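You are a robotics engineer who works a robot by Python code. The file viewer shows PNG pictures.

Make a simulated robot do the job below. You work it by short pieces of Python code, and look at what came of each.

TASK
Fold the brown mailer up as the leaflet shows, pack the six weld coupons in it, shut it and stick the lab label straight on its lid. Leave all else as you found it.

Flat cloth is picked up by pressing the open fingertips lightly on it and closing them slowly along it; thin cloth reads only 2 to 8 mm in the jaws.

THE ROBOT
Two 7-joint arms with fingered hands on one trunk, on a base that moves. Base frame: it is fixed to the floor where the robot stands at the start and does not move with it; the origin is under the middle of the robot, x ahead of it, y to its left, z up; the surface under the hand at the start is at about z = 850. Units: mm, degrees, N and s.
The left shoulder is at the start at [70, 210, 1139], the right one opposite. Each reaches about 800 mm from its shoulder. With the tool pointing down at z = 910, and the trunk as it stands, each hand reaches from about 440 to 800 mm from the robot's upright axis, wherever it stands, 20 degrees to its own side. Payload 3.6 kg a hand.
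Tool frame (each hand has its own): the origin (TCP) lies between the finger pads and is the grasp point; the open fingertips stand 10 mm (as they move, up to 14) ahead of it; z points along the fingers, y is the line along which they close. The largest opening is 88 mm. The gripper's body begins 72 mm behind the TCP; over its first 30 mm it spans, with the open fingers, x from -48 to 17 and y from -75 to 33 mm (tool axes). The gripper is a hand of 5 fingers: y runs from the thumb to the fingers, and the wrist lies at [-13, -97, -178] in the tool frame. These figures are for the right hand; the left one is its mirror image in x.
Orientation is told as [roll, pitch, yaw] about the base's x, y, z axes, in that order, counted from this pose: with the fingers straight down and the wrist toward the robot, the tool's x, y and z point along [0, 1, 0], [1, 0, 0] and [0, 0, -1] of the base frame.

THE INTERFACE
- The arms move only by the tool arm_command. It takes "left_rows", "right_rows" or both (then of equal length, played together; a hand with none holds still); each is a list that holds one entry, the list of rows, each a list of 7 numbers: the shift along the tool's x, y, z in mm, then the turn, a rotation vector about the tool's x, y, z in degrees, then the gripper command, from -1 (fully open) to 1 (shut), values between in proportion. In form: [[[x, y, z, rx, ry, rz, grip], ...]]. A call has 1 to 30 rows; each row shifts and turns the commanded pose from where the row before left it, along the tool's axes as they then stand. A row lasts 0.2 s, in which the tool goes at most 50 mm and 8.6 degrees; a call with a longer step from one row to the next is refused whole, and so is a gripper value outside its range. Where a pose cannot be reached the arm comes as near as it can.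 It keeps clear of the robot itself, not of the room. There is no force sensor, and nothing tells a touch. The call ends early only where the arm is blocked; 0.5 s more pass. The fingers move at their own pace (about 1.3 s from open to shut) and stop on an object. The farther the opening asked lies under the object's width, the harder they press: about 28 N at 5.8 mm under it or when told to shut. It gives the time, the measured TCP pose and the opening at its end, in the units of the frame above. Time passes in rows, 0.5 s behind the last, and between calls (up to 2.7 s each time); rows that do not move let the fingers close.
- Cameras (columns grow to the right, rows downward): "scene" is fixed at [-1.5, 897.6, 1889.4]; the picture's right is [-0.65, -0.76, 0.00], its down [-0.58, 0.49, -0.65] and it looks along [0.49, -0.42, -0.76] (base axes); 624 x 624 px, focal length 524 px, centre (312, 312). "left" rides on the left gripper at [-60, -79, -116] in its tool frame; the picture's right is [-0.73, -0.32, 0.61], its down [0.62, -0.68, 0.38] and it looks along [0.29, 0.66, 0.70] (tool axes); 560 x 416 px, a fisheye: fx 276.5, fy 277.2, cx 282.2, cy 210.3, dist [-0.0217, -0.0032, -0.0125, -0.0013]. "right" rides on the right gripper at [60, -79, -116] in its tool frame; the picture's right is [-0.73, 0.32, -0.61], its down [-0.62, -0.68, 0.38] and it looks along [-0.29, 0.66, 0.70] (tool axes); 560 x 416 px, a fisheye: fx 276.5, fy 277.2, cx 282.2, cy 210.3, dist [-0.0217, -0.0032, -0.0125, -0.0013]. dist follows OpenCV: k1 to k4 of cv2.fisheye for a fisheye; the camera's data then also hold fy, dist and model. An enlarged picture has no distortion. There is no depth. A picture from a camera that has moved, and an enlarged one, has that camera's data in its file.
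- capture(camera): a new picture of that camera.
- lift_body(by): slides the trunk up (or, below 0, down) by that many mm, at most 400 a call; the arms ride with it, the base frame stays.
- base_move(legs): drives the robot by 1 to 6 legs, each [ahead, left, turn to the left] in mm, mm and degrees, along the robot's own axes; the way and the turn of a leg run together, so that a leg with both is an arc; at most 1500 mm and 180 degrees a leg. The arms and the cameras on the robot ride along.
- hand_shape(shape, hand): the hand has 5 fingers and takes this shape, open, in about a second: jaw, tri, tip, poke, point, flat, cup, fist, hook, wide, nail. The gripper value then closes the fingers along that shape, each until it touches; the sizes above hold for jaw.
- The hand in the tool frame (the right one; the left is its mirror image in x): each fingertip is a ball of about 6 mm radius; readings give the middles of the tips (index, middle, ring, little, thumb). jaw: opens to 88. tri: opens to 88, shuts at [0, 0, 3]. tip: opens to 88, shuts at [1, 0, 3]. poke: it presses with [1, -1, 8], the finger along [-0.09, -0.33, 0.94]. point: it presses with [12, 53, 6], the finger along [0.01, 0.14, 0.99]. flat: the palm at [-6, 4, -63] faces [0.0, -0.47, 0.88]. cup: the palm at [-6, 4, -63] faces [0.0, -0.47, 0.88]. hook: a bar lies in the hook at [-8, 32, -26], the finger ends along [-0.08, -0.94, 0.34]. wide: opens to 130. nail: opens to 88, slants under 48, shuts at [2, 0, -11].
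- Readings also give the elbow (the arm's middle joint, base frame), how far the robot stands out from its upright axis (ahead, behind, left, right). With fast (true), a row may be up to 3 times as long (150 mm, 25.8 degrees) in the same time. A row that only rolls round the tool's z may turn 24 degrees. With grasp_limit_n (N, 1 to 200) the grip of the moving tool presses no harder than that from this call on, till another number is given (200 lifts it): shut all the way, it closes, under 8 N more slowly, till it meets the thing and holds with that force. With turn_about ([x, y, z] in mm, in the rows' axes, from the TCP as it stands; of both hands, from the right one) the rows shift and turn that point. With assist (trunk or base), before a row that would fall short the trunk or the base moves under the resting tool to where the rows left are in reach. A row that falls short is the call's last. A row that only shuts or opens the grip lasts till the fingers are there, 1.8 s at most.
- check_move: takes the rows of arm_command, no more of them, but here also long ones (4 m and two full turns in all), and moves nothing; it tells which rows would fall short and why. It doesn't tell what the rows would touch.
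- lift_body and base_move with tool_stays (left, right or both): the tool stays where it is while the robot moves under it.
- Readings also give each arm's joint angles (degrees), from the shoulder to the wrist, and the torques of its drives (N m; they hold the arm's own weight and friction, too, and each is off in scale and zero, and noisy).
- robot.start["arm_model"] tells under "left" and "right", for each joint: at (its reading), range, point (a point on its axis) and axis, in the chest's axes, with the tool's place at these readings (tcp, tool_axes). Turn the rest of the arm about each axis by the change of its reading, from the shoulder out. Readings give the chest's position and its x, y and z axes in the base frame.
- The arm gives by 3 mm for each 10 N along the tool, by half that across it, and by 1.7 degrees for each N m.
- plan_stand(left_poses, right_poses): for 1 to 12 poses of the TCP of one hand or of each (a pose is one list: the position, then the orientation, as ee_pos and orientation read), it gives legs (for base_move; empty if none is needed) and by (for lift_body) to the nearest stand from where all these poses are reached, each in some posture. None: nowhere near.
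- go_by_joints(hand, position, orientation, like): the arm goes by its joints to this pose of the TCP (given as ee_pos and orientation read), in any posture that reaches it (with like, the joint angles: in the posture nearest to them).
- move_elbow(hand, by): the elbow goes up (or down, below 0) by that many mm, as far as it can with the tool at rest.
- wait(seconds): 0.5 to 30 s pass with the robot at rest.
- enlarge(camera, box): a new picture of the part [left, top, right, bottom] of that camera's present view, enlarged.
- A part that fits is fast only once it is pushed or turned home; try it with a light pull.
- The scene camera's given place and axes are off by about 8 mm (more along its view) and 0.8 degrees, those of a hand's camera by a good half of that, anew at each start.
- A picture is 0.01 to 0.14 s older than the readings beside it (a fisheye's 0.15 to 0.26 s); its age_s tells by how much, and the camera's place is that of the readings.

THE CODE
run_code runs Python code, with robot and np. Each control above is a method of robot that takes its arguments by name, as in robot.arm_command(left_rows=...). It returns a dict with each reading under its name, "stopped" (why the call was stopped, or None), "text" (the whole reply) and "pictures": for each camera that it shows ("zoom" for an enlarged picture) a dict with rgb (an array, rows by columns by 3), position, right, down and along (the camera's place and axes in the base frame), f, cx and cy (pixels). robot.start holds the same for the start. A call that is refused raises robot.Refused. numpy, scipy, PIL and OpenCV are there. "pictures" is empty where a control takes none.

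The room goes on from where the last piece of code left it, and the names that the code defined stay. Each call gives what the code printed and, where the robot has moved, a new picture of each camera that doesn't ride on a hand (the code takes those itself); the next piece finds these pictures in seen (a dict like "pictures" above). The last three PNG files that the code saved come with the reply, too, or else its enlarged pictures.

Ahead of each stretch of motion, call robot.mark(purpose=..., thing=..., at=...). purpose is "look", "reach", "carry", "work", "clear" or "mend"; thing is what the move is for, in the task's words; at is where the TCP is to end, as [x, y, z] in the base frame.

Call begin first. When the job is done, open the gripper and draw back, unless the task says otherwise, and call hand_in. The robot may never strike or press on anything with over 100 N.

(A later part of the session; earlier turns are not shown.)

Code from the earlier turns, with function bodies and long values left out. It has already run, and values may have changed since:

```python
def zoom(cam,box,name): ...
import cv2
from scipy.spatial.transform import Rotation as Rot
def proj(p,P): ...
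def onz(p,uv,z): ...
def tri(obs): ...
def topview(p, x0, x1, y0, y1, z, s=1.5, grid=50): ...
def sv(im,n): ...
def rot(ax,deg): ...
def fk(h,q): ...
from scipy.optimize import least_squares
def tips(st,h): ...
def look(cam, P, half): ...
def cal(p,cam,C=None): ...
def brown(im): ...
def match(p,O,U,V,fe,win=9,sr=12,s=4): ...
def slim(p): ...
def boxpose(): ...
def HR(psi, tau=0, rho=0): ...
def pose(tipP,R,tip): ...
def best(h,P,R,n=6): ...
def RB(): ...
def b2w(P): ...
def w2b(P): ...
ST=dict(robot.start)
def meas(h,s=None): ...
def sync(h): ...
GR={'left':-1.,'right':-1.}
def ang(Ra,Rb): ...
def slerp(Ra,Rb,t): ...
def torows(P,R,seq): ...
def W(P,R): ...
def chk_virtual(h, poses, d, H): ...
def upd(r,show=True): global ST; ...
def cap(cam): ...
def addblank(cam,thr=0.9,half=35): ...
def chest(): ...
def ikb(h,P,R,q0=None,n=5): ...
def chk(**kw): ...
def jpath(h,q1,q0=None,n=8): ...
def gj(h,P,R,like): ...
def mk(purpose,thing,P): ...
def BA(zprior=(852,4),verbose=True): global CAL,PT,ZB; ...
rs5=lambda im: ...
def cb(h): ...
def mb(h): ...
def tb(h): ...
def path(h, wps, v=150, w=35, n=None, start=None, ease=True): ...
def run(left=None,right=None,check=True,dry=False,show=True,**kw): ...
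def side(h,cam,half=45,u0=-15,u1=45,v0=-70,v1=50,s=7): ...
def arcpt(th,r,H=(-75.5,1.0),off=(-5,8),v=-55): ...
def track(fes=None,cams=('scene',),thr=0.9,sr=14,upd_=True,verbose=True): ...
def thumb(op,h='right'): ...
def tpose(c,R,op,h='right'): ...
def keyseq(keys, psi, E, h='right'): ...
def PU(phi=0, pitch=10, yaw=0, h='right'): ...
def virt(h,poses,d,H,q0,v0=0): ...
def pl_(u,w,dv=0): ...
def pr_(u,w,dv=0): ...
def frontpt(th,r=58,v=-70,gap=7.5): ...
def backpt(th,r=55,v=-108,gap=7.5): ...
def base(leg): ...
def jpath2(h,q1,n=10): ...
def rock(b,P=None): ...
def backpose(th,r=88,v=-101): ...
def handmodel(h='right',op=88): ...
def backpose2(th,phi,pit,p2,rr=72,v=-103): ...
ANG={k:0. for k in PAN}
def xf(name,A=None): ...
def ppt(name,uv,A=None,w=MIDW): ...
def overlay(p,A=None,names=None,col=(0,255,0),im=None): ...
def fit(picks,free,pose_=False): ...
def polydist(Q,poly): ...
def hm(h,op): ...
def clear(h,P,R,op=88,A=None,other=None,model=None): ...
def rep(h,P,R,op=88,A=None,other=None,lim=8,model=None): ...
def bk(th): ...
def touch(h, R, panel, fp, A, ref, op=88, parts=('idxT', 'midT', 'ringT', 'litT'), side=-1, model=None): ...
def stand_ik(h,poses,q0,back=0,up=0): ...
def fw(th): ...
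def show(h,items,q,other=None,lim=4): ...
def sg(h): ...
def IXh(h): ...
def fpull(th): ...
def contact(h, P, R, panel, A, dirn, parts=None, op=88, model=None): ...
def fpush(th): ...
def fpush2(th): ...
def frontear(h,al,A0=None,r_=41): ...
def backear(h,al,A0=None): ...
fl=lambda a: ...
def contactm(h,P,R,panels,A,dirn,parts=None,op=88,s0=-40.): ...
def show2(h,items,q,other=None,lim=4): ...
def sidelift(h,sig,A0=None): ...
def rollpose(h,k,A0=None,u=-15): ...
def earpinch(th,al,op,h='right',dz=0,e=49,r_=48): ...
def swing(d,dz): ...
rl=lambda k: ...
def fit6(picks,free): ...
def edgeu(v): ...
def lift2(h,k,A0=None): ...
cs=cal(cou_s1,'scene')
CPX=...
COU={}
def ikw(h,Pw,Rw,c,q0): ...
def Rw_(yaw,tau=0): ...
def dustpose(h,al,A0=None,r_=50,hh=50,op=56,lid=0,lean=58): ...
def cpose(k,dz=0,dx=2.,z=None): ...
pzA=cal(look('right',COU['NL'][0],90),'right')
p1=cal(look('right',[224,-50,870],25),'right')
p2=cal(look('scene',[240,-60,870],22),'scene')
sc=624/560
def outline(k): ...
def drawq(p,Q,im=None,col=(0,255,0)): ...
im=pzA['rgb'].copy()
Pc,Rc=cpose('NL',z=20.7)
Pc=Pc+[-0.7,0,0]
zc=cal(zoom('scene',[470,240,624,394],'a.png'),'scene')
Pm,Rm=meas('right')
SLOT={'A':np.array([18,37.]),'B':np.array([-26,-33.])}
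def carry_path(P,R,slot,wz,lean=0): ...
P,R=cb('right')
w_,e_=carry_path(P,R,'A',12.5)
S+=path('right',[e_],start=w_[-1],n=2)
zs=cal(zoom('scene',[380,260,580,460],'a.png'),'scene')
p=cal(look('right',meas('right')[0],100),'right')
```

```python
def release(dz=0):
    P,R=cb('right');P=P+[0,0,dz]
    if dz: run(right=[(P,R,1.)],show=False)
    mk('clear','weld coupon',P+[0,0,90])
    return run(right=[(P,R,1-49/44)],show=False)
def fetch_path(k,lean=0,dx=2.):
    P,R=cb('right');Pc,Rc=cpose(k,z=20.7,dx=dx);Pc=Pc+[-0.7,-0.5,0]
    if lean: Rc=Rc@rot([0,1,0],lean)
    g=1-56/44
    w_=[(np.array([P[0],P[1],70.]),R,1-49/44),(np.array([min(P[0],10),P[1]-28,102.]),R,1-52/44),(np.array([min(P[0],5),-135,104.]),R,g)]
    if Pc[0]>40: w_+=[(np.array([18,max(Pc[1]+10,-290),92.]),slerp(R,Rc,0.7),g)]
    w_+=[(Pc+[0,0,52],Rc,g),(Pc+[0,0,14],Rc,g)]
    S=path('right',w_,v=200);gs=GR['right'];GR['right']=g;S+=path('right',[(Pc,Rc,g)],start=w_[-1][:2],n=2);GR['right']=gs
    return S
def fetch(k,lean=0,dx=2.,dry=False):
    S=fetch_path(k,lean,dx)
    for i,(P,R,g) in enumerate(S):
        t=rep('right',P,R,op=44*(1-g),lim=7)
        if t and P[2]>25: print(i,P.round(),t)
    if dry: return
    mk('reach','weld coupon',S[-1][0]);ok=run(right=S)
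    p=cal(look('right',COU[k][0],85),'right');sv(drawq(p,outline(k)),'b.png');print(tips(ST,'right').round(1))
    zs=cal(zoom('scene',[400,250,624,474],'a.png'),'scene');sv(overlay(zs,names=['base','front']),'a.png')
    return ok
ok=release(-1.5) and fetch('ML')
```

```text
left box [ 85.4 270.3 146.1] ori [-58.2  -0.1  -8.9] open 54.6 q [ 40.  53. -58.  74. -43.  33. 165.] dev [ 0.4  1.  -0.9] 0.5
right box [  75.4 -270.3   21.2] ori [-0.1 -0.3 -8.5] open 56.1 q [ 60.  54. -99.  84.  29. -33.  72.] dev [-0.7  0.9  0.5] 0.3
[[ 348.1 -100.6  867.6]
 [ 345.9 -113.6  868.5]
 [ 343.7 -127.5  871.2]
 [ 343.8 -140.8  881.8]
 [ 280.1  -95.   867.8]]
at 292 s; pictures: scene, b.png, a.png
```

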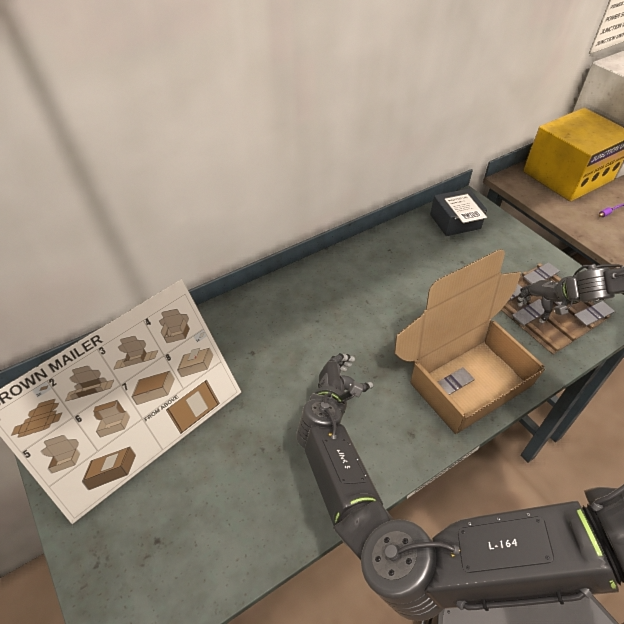

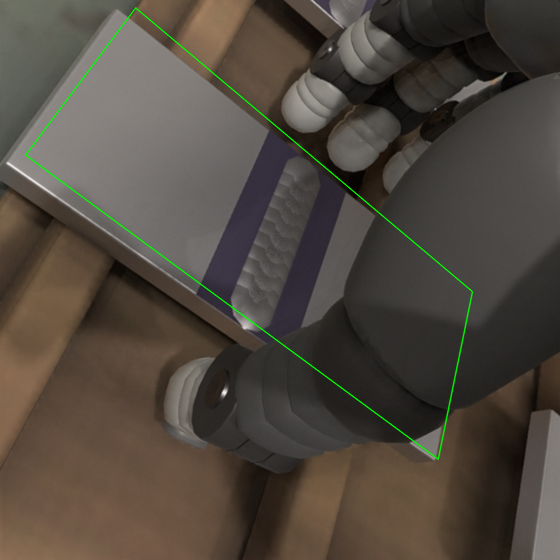

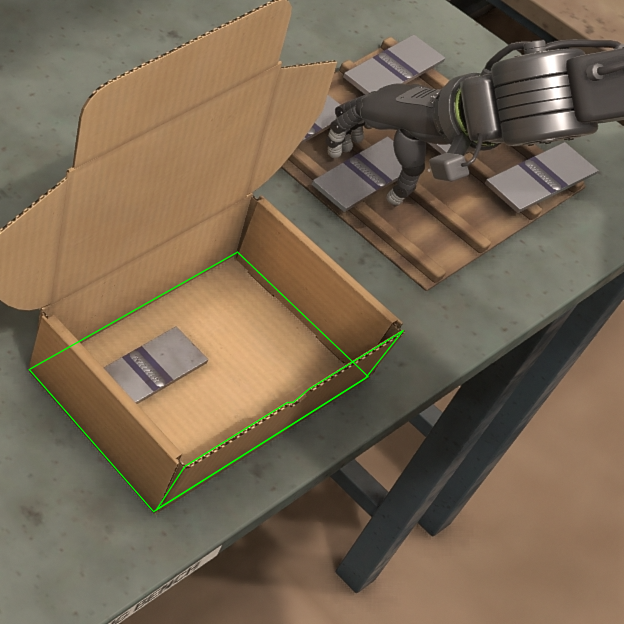

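```python
def grab_put(slot,wz,lean=0,d=(0,0,0)):
    Pc,Rc=cb('right');Pc=Pc+np.array(d,float)
    if not run(right=[(Pc,Rc,1-50/44),(Pc,Rc,1.),(Pc,Rc,1.)],grasp_limit_n=15,show=False): return False
    print('grip',ST['right_opening'],ST['right_fingertips'])
    if not 32<ST['right_opening']<43: return False
    w_,e_=carry_path(Pc,Rc,slot,wz,lean)
    mk('carry','weld coupon',e_[0])
    S=[(Pc+[0,0,z],Rc,1.) for z in (6,22)]
    S+=path('right',[(Pc+[0,0,48],Rc)]+w_,v=190,start=S[-1][:2]);S+=path('right',[e_],start=w_[-1],n=2)
    for i,(P,R,g) in enumerate(S):
        t=rep('right',P,R,op=40,lim=6)
        if t and P[2]>30: print(i,P.round(),t)
    ok=run(right=S)
    global pH
    pH=cal(look('right',meas('right')[0],100),'right');sv(pH['rgb'],'b.png')
    zs=cal(zoom('scene',[400,250,624,474],'a.png'),'scene');sv(overlay(zs,names=['base','front']),'a.png')
    return ok
ok=grab_put('B',11.5,d=(-0.5,1,0))
```

```text
grip 35.2 [[4.7, 24.9, 2.9], [-9.4, 25.7, 3.3], [-23.0, 27.0, -0.1], [-35.0, 20.7, -9.4], [0.6, -22.2, 1.2]]
left box [ 86.5 271.  145.4] ori [-58.2   0.   -8.8] open 54.6 q [ 40.  54. -58.  74. -43.  33. 166.] dev [ 1.5  1.7 -1.6] 0.4
right box [-26.5 -31.7  13.1] ori [ 0.1 -0.1 -8.5] open 34.6 q [  55.   30. -102.  102.   12.  -70.   97.] dev [-0.5  1.3  1.6] 0.2
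at 297 s; pictures: scene, b.png, a.png
```

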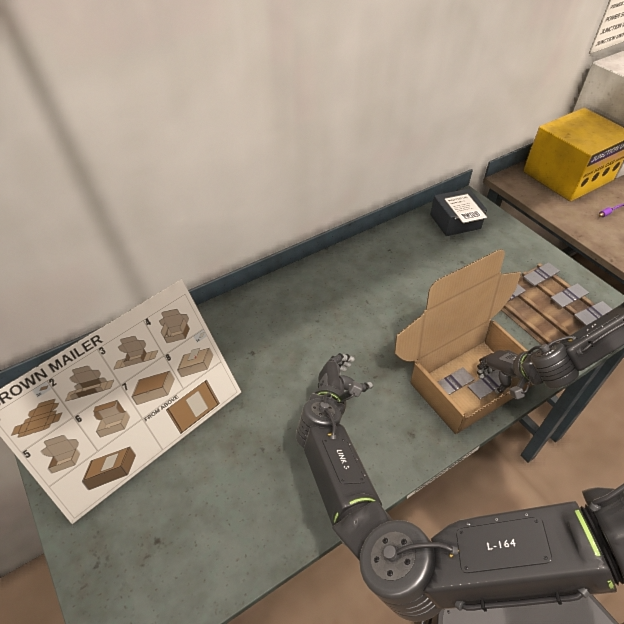

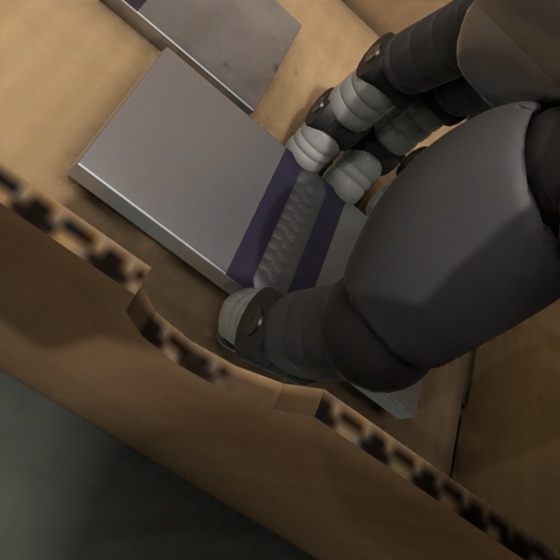

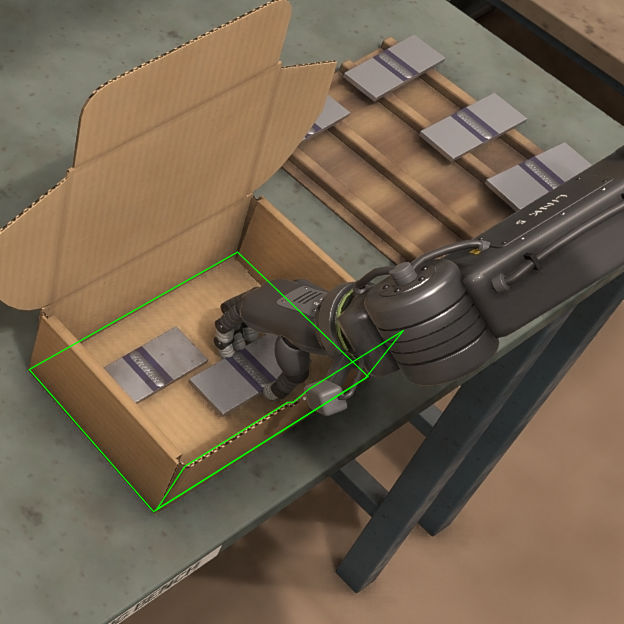

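```python
ok=release() and fetch('NR')
```

```text
left box [ 84.3 271.1 146.7] ori [-58.1  -0.1  -8.8] open 54.6 q [ 40.  54. -58.  74. -43.  33. 166.] dev [-0.7  1.8 -0.3] 0.4
right box [ -13.5 -404.5   21.7] ori [  0.2  -0.5 -12.4] open 56.2 q [  55.   75. -101.   92.   22.  -21.   76.] dev [-0.7  0.1  1. ] 0.6
[[ 240.2 -222.5  869.4]
 [ 236.5 -235.3  869.8]
 [ 234.4 -249.2  871.7]
 [ 232.1 -262.   881.6]
 [ 171.7 -211.4  868.1]]
at 302 s; pictures: scene, b.png, a.png
```

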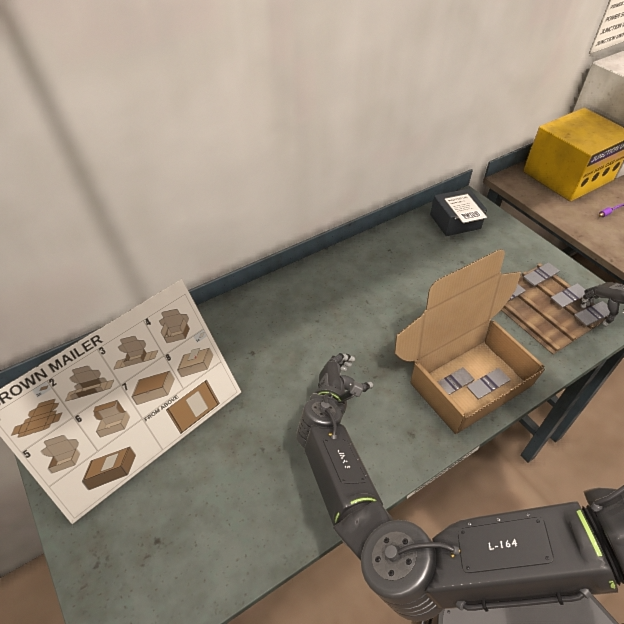

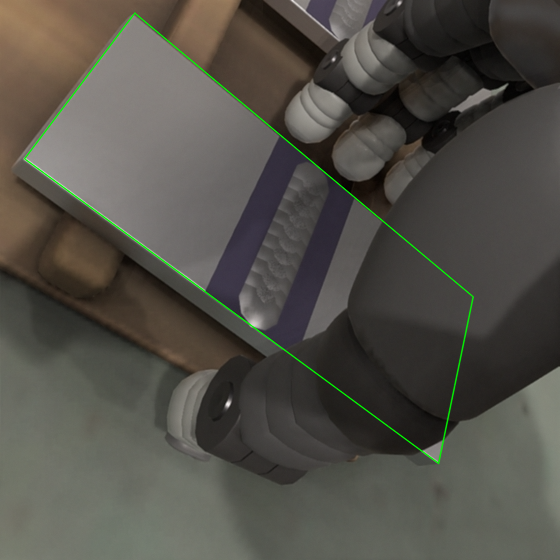

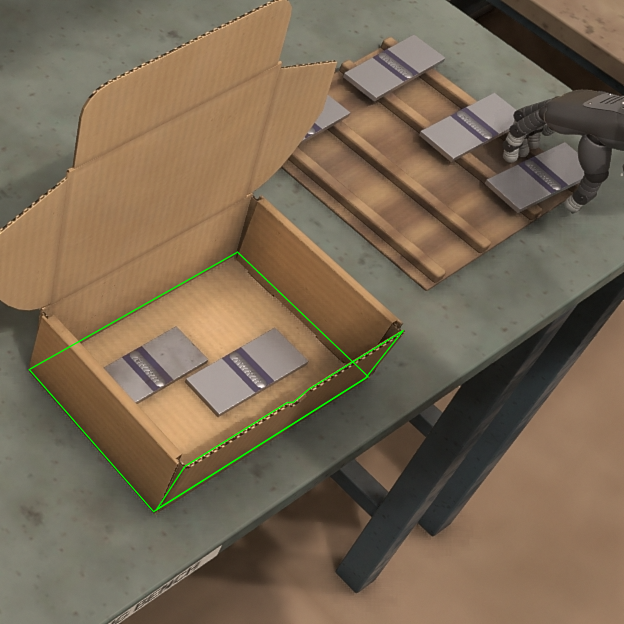

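```python
ok=grab_put('A',15.0,d=(0,1,-0.3))
```

```text
grip 35.2 [[4.2, 25.2, 2.9], [-8.7, 26.2, 3.2], [-22.9, 27.7, -0.4], [-34.7, 21.7, -10.7], [0.9, -21.8, 2.2]]
left box [ 84.5 271.5 146.2] ori [-58.2   0.   -8.9] open 54.6 q [ 40.  54. -58.  74. -43.  33. 166.] dev [-0.5  2.2 -0.8] 0.5
right box [20.1 38.3 17.8] ori [ 0.2 -0.5 -8.5] open 0.2 q [  61.   16. -104.   86.   20.  -68.   98.] dev [2.1 1.3 2.8] 0.5
at 308 s; pictures: scene, b.png, a.png
```

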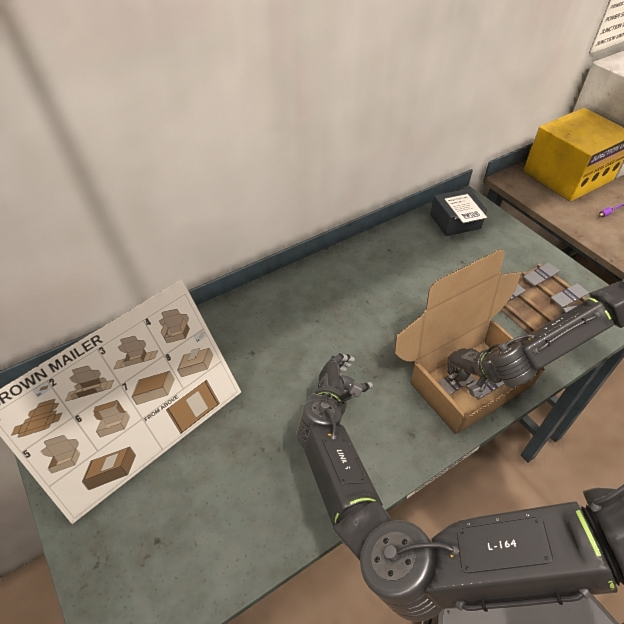

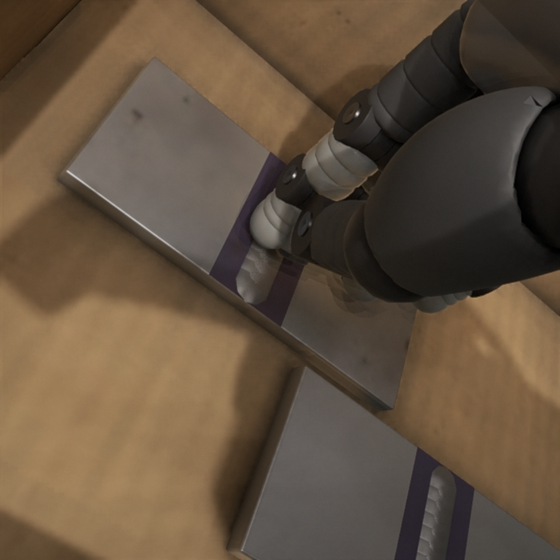

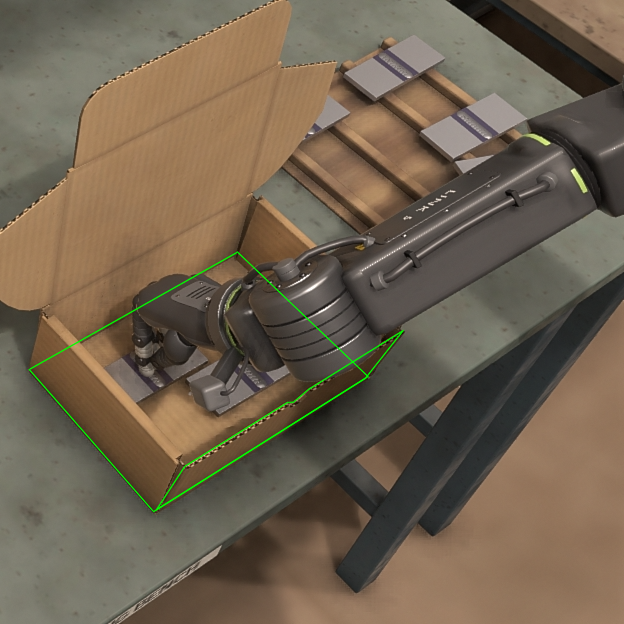

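```python
P,R=cb('right');g=1-58/44
mk('mend','weld coupon that slipped',(0,-300,95))
w_=[(np.array([P[0],P[1],70.]),R,1-20/44),(np.array([10,P[1]-28,102.]),R,1-35/44),(np.array([5,-135,104.]),R,g),(np.array([-5,-330,90.]),R,g)]
ok=run(right=path('right',w_,v=200))
prA=cal(cap('right'),'right');zc=cal(zoom('scene',[470,240,624,394],'b.png'),'scene')
pzA=cal(look('right',[230,-200,870],110),'right');sv(pzA['rgb'],'c.png');sv(prA['rgb'],'a.png')
```

```text
left box [ 87.3 268.6 146.3] ori [-58.1   0.   -8.9] open 54.6 q [ 40.  53. -58.  73. -43.  33. 165.] dev [ 2.3 -0.7 -0.7] 0.5
right box [  -4.3 -329.5   88.6] ori [ 0.2 -0.3 -8.3] open 58.0 q [  72.   76. -110.  108.   28.  -34.   72.] dev [ 0.7  0.5 -1.4] 0.4
at 311 s; pictures: scene, b.png, c.png, a.png
```

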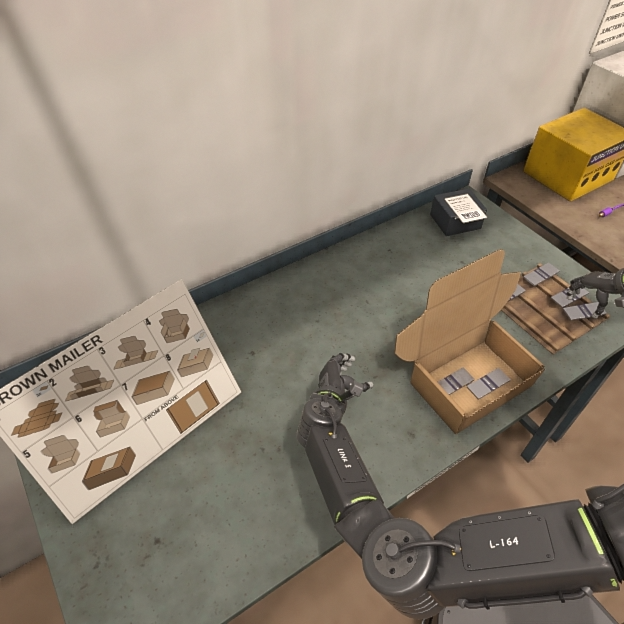

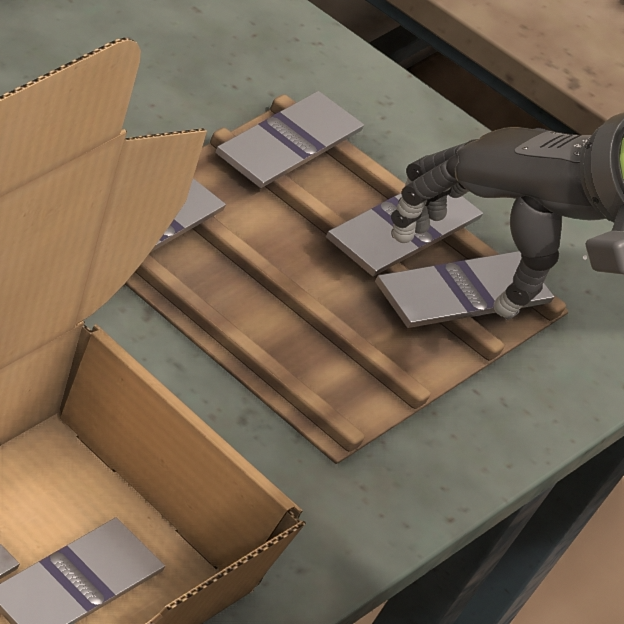

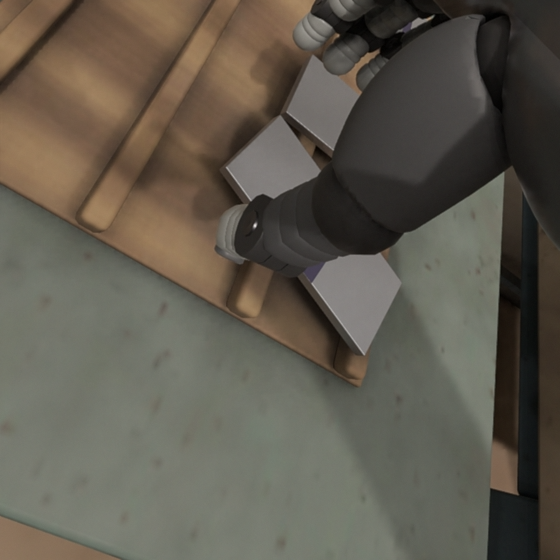

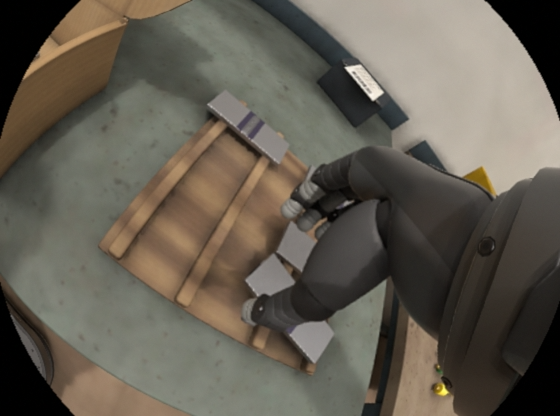

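```python
for nm,a,b in [('NR fl',(279,115),(376,277)),('NR nl',(222,167),(411,322)),('NR nr',(362,356),(555,295)),('MR nl',(283,112),(375,271)),('MR fl',(313,54),(327,232))]:
    print(nm,*tri([(pzA,a),(zc,b)]))
p1=cal(look('right',[245,-180,870],35),'right');p2=cal(look('scene',[245,-205,870],32),'scene')
sv(np.hstack([p1['rgb'],cv2.resize(p2['rgb'],(560,560))]),'a.png')
sv(topview(zc,160,430,-310,-30,866,s=2.4,grid=20),'b.png')
sv(topview(prA,160,430,-310,-30,866,s=2.4,grid=20),'c.png')
```

```text
NR fl [ 272.48943171 -187.0709367   858.37982105] [2.1, 2.1]
NR nl [ 235.25216009 -166.60381911  860.32885879] [0.4, 0.4]
NR nr [ 191.95214697 -286.12687783  834.02790613] [1.0, 1.0]
MR nl [ 274.73918797 -188.3428751   860.2777059 ] [1.4, 1.4]
MR fl [ 314.42627856 -194.4780499   862.23439993] [3.0, 3.0]
at 311 s; pictures: a.png, b.png, c.png
```

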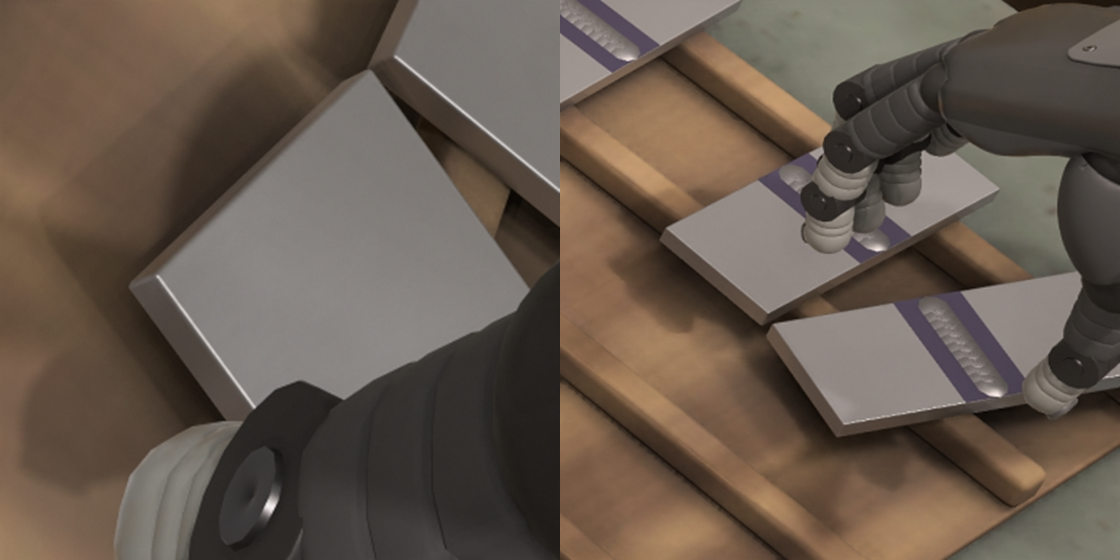

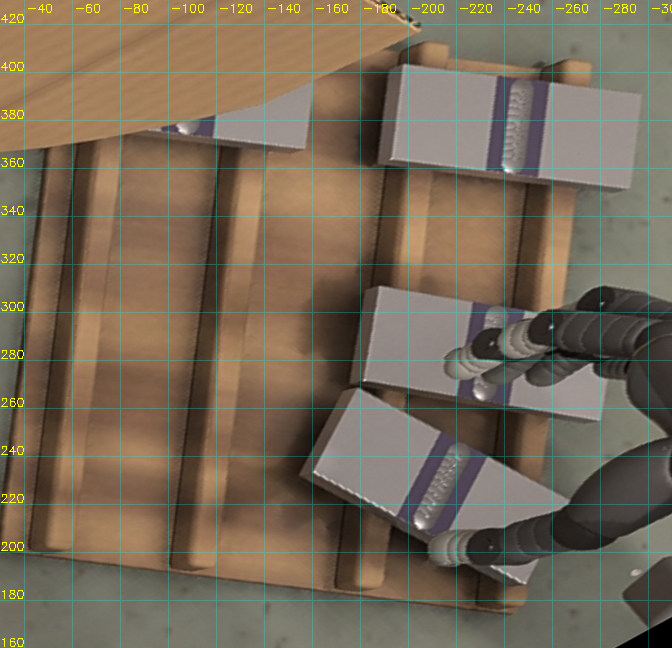

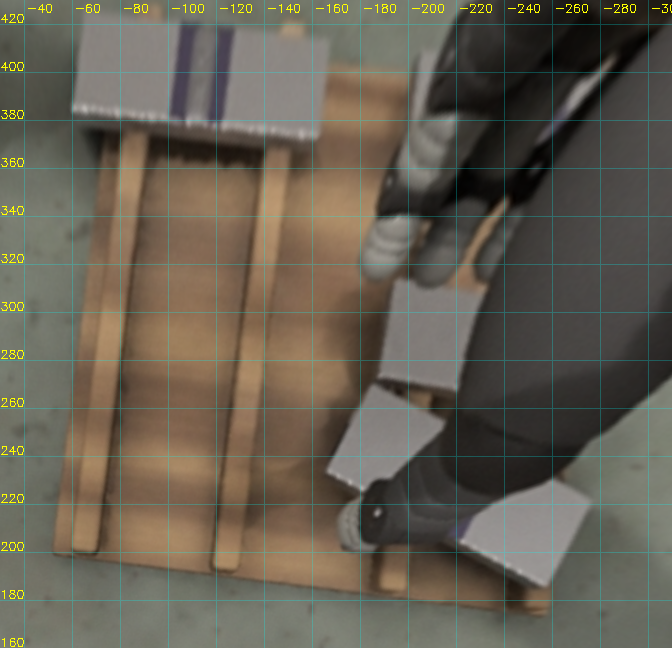

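```python
Q=np.array([onz(zc,uv,870.3) for uv in [(376,277),(411,322),(555,295)]]);Q2=np.array([onz(pzA,uv,870.3) for uv in [(279,115),(222,167),(362,356),(402,283)]])
print(Q.round(1),Q2.round(1))
M=np.array([onz(zc,uv,870.3) for uv in [(329,231),(375,269),(483,212)]]);print('MR',M.round(1),outline('MR').round(1))
r=upd(robot.hand_shape(shape='tri',hand='right'));GR['right']=-1.;print(r['right_fingertips'],r['right_opening'])
p=cal(cap('right'),'right');sv(p['rgb'],'a.png');zc2=cal(zoom('scene',[520,250,624,354],'b.png'),'scene')
```

```text
[[ 267.7 -172.1  870.3]
 [ 232.6 -155.9  870.3]
 [ 186.5 -245.6  870.3]] [[ 267.2 -182.2  870.3]
 [ 231.4 -162.3  870.3]
 [ 184.3 -252.3  870.3]
 [ 220.2 -272.6  870.3]]
MR [[ 309.7 -183.8  870.3]
 [ 272.  -177.6  870.3]
 [ 254.6 -275.7  870.3]] [[ 312.  -183.6  870.5]
 [ 293.3 -281.8  870.5]
 [ 254.  -274.4  870.5]
 [ 272.7 -176.1  870.5]]
left box [ 87.4 268.8 146.2] ori [-58.1   0.   -8.9] open 54.6 q [ 40.  53. -58.  74. -43.  33. 165.] dev [ 2.5 -0.5 -0.8] 0.5
right box [  -4.3 -329.1   88.6] ori [ 0.1 -0.3 -8.4] open 82.8 q [  72.   76. -110.  108.   28.  -34.   72.] dev [ 0.7  0.9 -1.4] 0.3
[[6.1, 47.6, 3.0], [-7.1, 49.4, 3.3], [-20.9, -5.1, -43.1], [-30.7, -7.8, -47.1], [0.0, -50.2, 0.1]] 82.8
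at 312 s; pictures: scene, a.png, b.png
```

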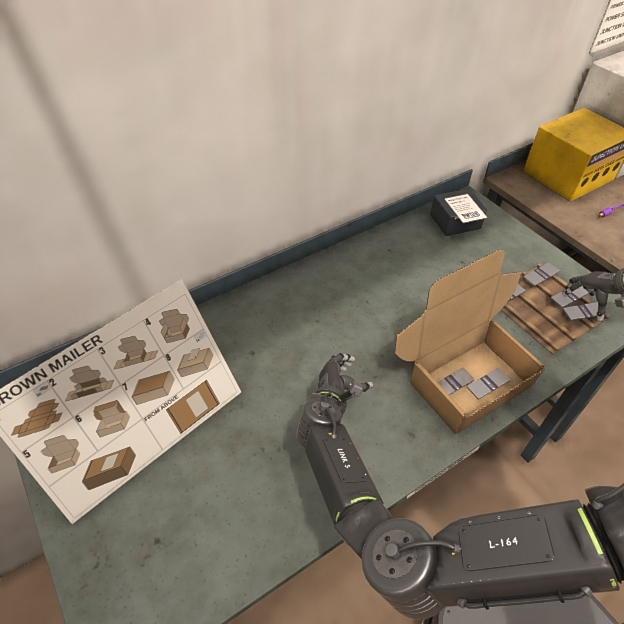

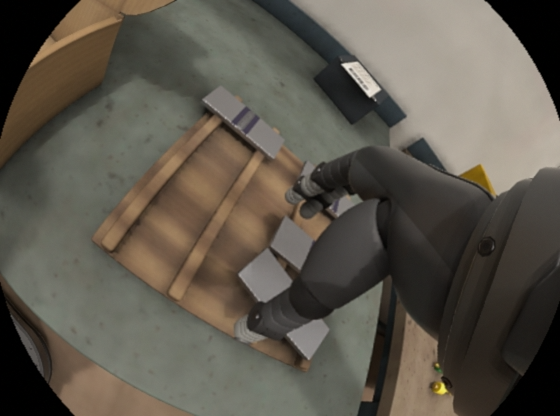

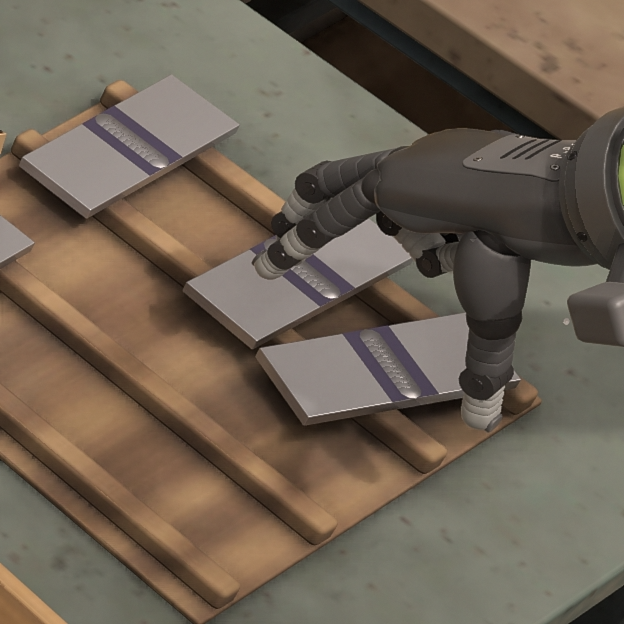

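```python
pzA=cal(look('right',[230,-200,870],70),'right')
Q=np.array([onz(zc2,uv,870.3) for uv in [(260,347),(306,416),(520,378)]]);print(Q.round(1))
d=Q[1]-Q[2];yaw=np.degrees(np.arctan2(d[1],d[0]))-90;c=(Q[0]+Q[2])/2;print(c,yaw,np.linalg.norm(d),np.linalg.norm(Q[0]-Q[1]))
COU['NR']=(c,yaw)
im=drawq(pzA,outline('NR'));drawq(pzA,outline('MR'),im);sv(im,'a.png')
im=drawq(zc2,outline('NR'));drawq(zc2,outline('MR'),im);drawq(zc2,outline('FR'),im);sv(im,'b.png')
sv(topview(p,160,430,-310,-30,866,s=2.4,grid=20),'c.png')
```

```text
[[ 267.9 -174.8  870.3]
 [ 233.6 -155.5  870.3]
 [ 186.6 -244.4  870.3]]
[ 227.26995817 -209.61022883  870.3       ] -27.841428370776683 100.52716896074281 39.37517346652183
at 312 s; pictures: a.png, b.png, c.png
```

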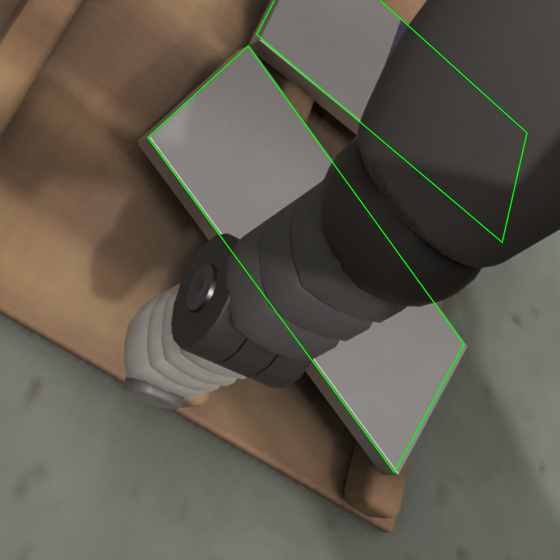

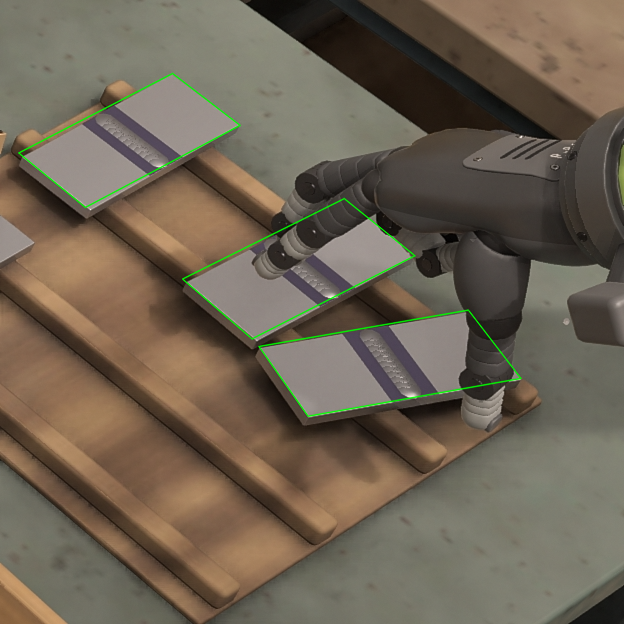

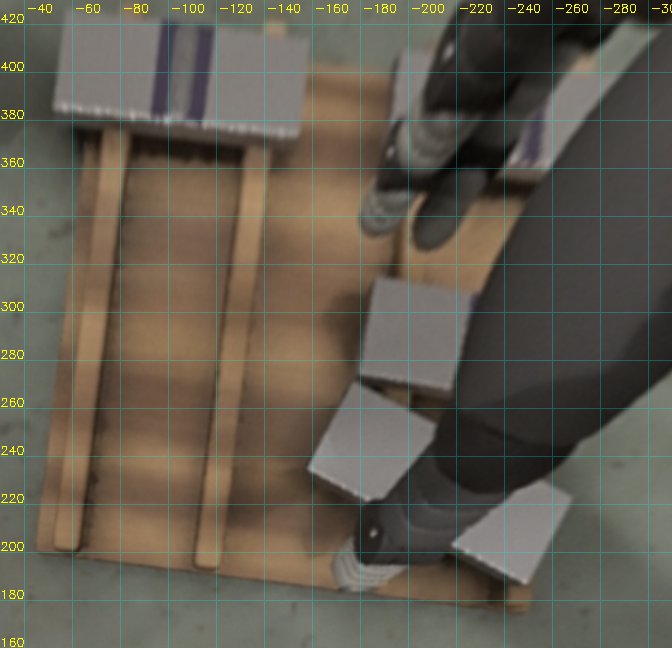

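```python
Pc,Rc=cpose('NR',z=17.8,dx=-4);Pc=Pc+Rc@[0,-1.5,0];g=1-51/44
mk('mend','weld coupon that slipped',Pc)
ok=run(right=path('right',[(Pc+[0,0,40],Rc,g),(Pc+[0,0,16],Rc,g)],v=120,w=30))
print(ST['right_fingertips']);T=tips(ST,'right');Pq,yq=COU['NR'];print(((T-Pq)@rot([0,0,1],yq)).round(1))
```

```text
left box [ 87.2 268.9 146.4] ori [-58.1   0.   -8.9] open 54.6 q [ 40.  54. -58.  74. -43.  33. 166.] dev [ 2.3 -0.4 -0.6] 0.5
right box [   2.4 -393.7   33.1] ori [  0.2   0.  -27.8] open 45.1 q [  66.   71. -111.   95.   21.  -36.   94.] dev [-1.4  1.2 -0.7] 0.2
[[7.2, 29.3, 2.9], [-7.0, 27.8, 3.1], [-21.3, -5.9, -46.4], [-30.9, -7.0, -52.6], [-0.5, -28.1, 2.4]]
[[ 26.1   3.9   9.9]
 [ 24.6 -10.3   9.7]
 [ -9.1 -24.8  59.1]
 [-10.1 -34.4  65.3]
 [-31.3  -3.9  10.4]]
at 314 s; pictures: scene
```

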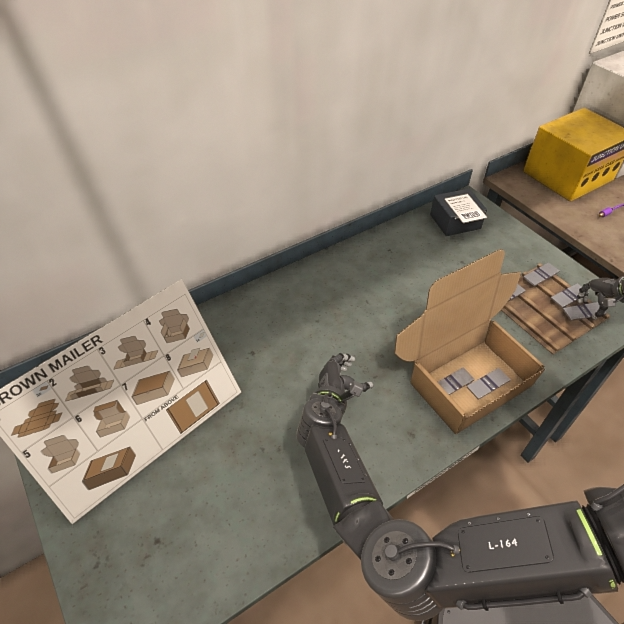

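```python
Pc=Pc+Rc@[-1,1.7,0];g=1-55.5/44
ok=run(right=[(Pc+[0,0,14],Rc,g),(Pc+[0,0,9],Rc,g),(Pc+[0,0,3],Rc,g),(Pc,Rc,g)])
def reltips(k):
    T=tips(ST,'right');Pq,yq=COU[k];return ((T-Pq)@rot([0,0,1],yq))[[0,1,4]].round(1)
print(reltips('NR'))
p=cal(look('right',COU['NR'][0],85),'right');sv(drawq(p,outline('MR'),drawq(p,outline('NR'))),'b.png')
zc2=cal(zoom('scene',[540,270,624,354],'a.png'),'scene');sv(drawq(zc2,outline('MR'),drawq(zc2,outline('NR'))),'a.png')
```

```text
left box [ 85.9 270.3 146.6] ori [-58.2  -0.1  -8.9] open 54.6 q [ 40.  54. -58.  74. -43.  33. 166.] dev [ 0.9  1.  -0.4] 0.5
right box [   3.9 -395.5   18.9] ori [  0.1  -0.6 -28. ] open 55.2 q [  64.   69. -110.   92.   19.  -34.   96.] dev [-1.2  0.9  1.1] 0.6
[[ 31.5   2.7  -5. ]
 [ 32.5 -11.9  -4.3]
 [-35.4  -4.2  -3. ]]
at 315 s; pictures: scene, b.png, a.png
```

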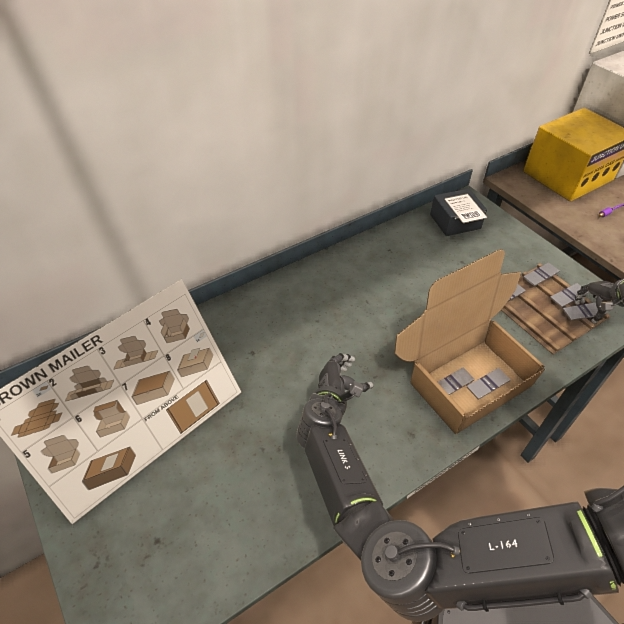

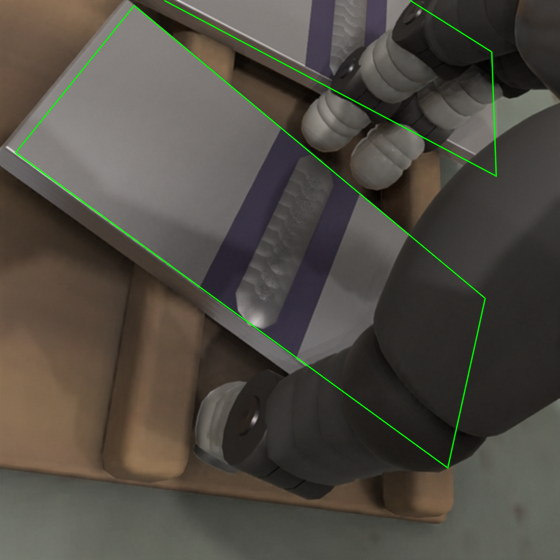

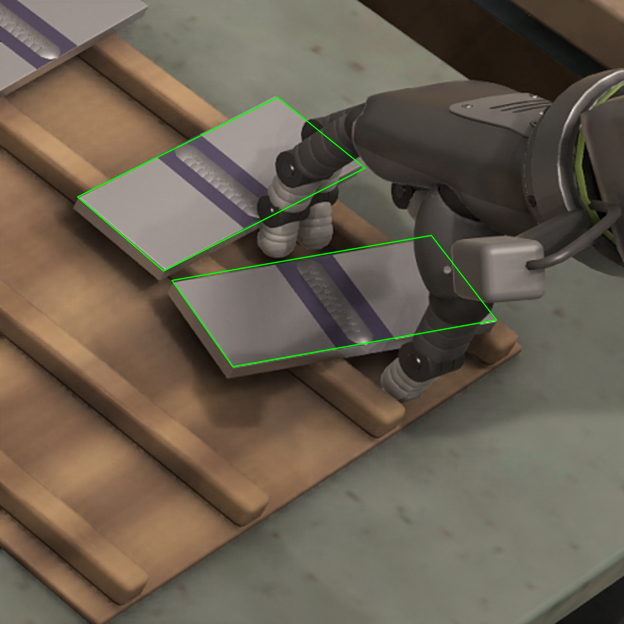

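```python
Pc,Rc=cb('right')
ok=run(right=[(Pc,Rc,1-50/44),(Pc,Rc,1.),(Pc,Rc,1.)],grasp_limit_n=15)
print(ST['right_fingertips'])
mk('carry','weld coupon',(18,31,12.5))
ok=run(right=[(Pc+[0,0,z],Rc,1.) for z in (6,18,36)])
print(ST['right_fingertips'])
p=cal(look('right',meas('right')[0],100),'right');sv(p['rgb'],'b.png')
zc=cal(zoom('scene',[520,250,624,354],'a.png'),'scene')
zb=cal(zoom('scene',[430,345,520,435],'c.png'),'scene')
```

```text
left box [ 86.7 268.9 147.1] ori [-58.    0.   -8.9] open 54.6 q [ 40.  54. -58.  74. -43.  33. 166.] dev [ 1.7 -0.4  0.1] 0.5
right box [   2.9 -396.    17.4] ori [  0.1   0.  -28. ] open 8.4 q [  64.   69. -110.   92.   19.  -34.   96.] dev [-2.1  0.4 -0.4] 0.2
[[6.4, 5.6, 2.1], [-7.0, 7.9, 1.1], [-20.9, -3.6, -55.4], [-30.9, -4.9, -59.1], [0.2, -1.0, -1.0]]
left box [ 86.7 268.9 147. ] ori [-58.    0.   -8.9] open 54.6 q [ 40.  54. -58.  74. -43.  33. 166.] dev [ 1.7 -0.4 -0. ] 0.5
right box [   3.8 -397.6   54. ] ori [  0.1   0.  -28. ] open 4.7 q [  68.   74. -109.   98.   25.  -37.   89.] dev [-1.3 -1.2  0.2] 0.2
[[6.4, 5.6, 2.1], [-6.0, 4.2, 0.8], [-20.9, -4.4, -55.6], [-30.9, -4.9, -59.1], [1.1, 0.6, -0.6]]
at 318 s; pictures: scene, b.png, a.png, c.png
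```

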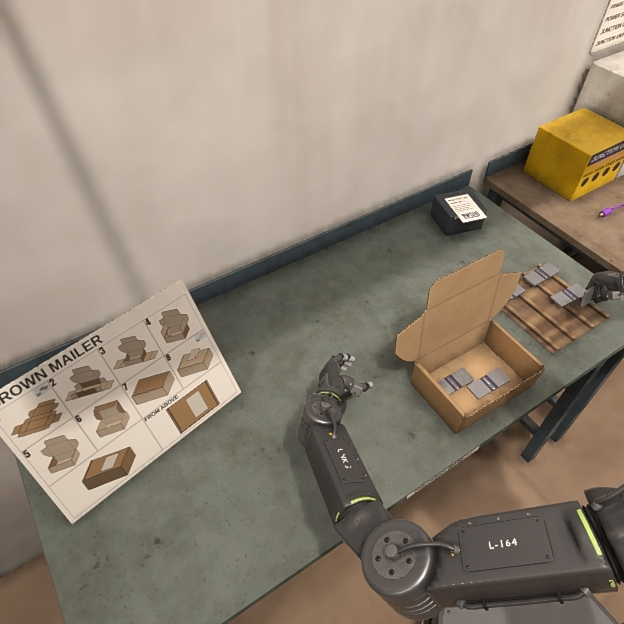

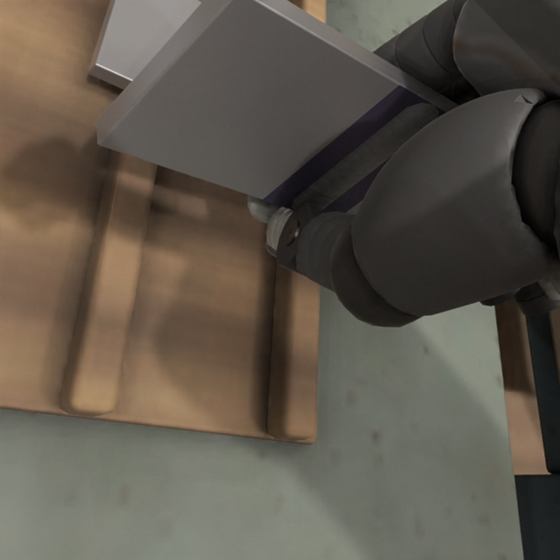

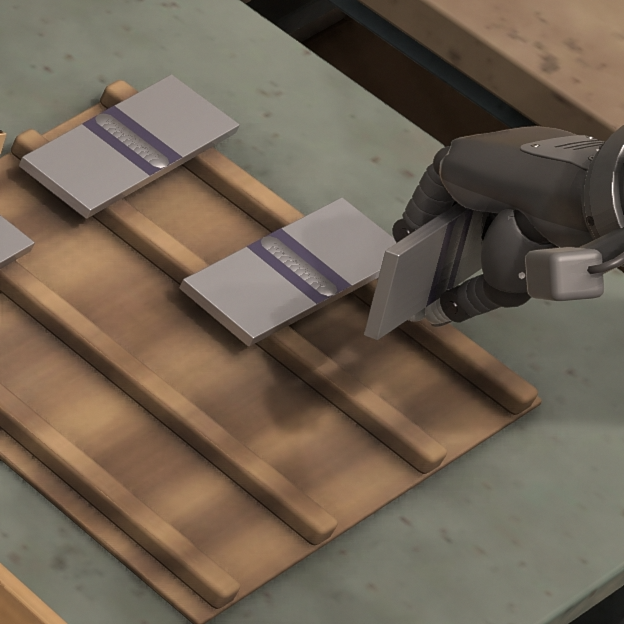

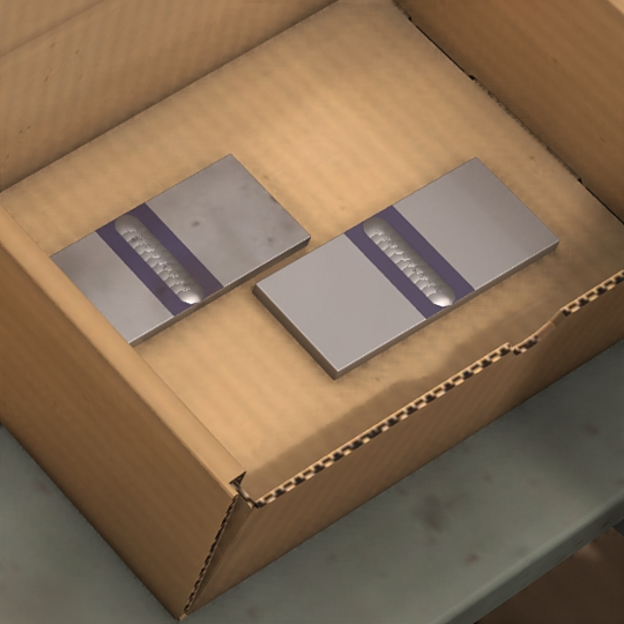

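```python
p=cal(look('right',meas('right')[0]+[10,20,25],125),'right');sv(p['rgb'],'b.png')
z3=cal(zoom('scene',[570,270,624,324],'a.png'),'scene')
for k,v in (('A',[(231,154),(311,238),(131,342)]),('B',[(255,286),(476,157),(558,240),(339,372)])):
    print(k,np.array([w2b(onz(zb,uv,857.6)) for uv in v]).round(1))
print(ST['right_fingertips'])
```

```text
A [[ 42.6 -12.5   7.6]
 [  2.8 -12.    7.6]
 [  3.6  67.    7.6]]
B [[ -1.6  17.2   7.6]
 [ -2.3 -83.2   7.6]
 [-41.4 -82.3   7.6]
 [-40.8  16.6   7.6]]
[[6.4, 5.6, 2.1], [-6.0, 4.2, 0.8], [-20.9, -4.4, -55.6], [-30.9, -4.9, -59.1], [1.1, 0.6, -0.6]]
at 318 s; pictures: b.png, a.png
```

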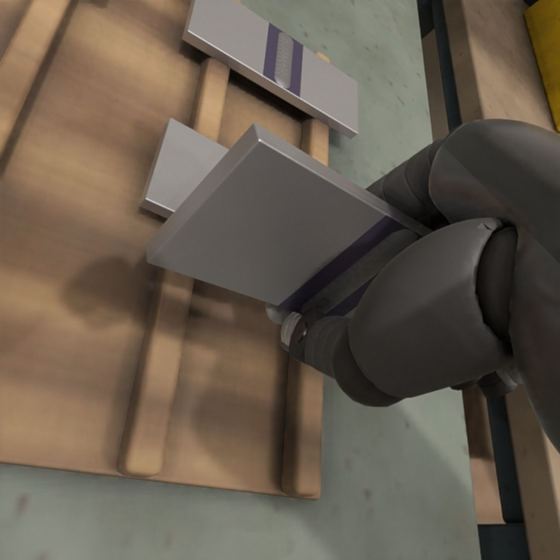

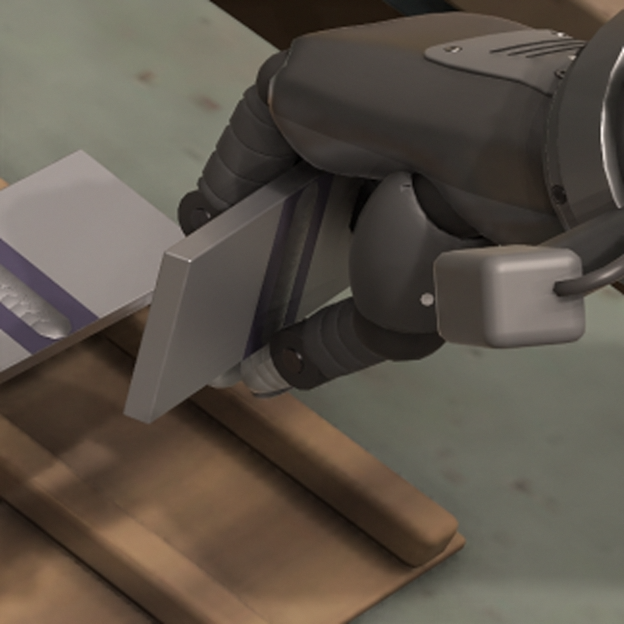

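```python
Pm,Rm=meas('right')
# coupon axes: x along (left +), y across (top edge +), z thickness (bead side = -z)
obs=[(p,(50,20,0),(259,139)),(p,(50,20,5),(254,124)),(p,(50,-20,0),(160,265)),(p,(50,-20,5),(147,257)),(z3,(50,20,0),(188,260)),(z3,(50,20,5),(166,251)),(z3,(50,-20,0),(148,421)),(z3,(50,-20,5),(123,412)),(p,(10,20,0),(393,217)),(p,(10,-20,0),(277,307)),(z3,(10,20,0),(283,204))]
def f(x):
    Q=Rot.from_rotvec(np.radians(x[3:6])).as_matrix();r=[]
    for pp,X,uv in obs:
        Pw=Pm+Rm@(x[:3]+Q@(np.array(X)*[1,1,x[6]/5]));r+=list((proj(pp,Pw)-uv)*np.linalg.norm(Pw-pp['position'])/pp['f'])
    return r
s=least_squares(f,[4,10,-18,-65,0,0,5]);Q=Rot.from_rotvec(np.radians(s.x[3:6])).as_matrix()
print(s.x.round(1),np.round(s.fun,1));print(Q.round(2))
for X in [(50,-20,0),(50,-20,5),(-50,-20,0),(0,-20,0),(0,20,0)]: print(X,(s.x[:3]+Q@X).round(1))
```

```text
[  5.3   4.1 -30.6 -70.7  23.  -17.2   4.6] [ 0.5  1.1  0.7  1.  -2.9  0.2 -0.1 -1.6 -0.5 -0.2 -0.4  0.1 -0.3  0.4
  0.6  0.6 -0.3  0.5  1.   0.4  0.2 -2.8]
[[ 0.89  0.01  0.45]
 [-0.43  0.31  0.85]
 [-0.13 -0.95  0.28]]
(50, -20, 0) [ 49.8 -23.6 -18.2]
(50, -20, 5) [ 52.  -19.4 -16.8]
(-50, -20, 0) [-39.4  19.6  -4.9]
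(0, -20, 0) [  5.2  -2.  -11.5]
(0, 20, 0) [  5.4  10.2 -49.6]
at 318 s; pictures: none, as the robot has not moved
```

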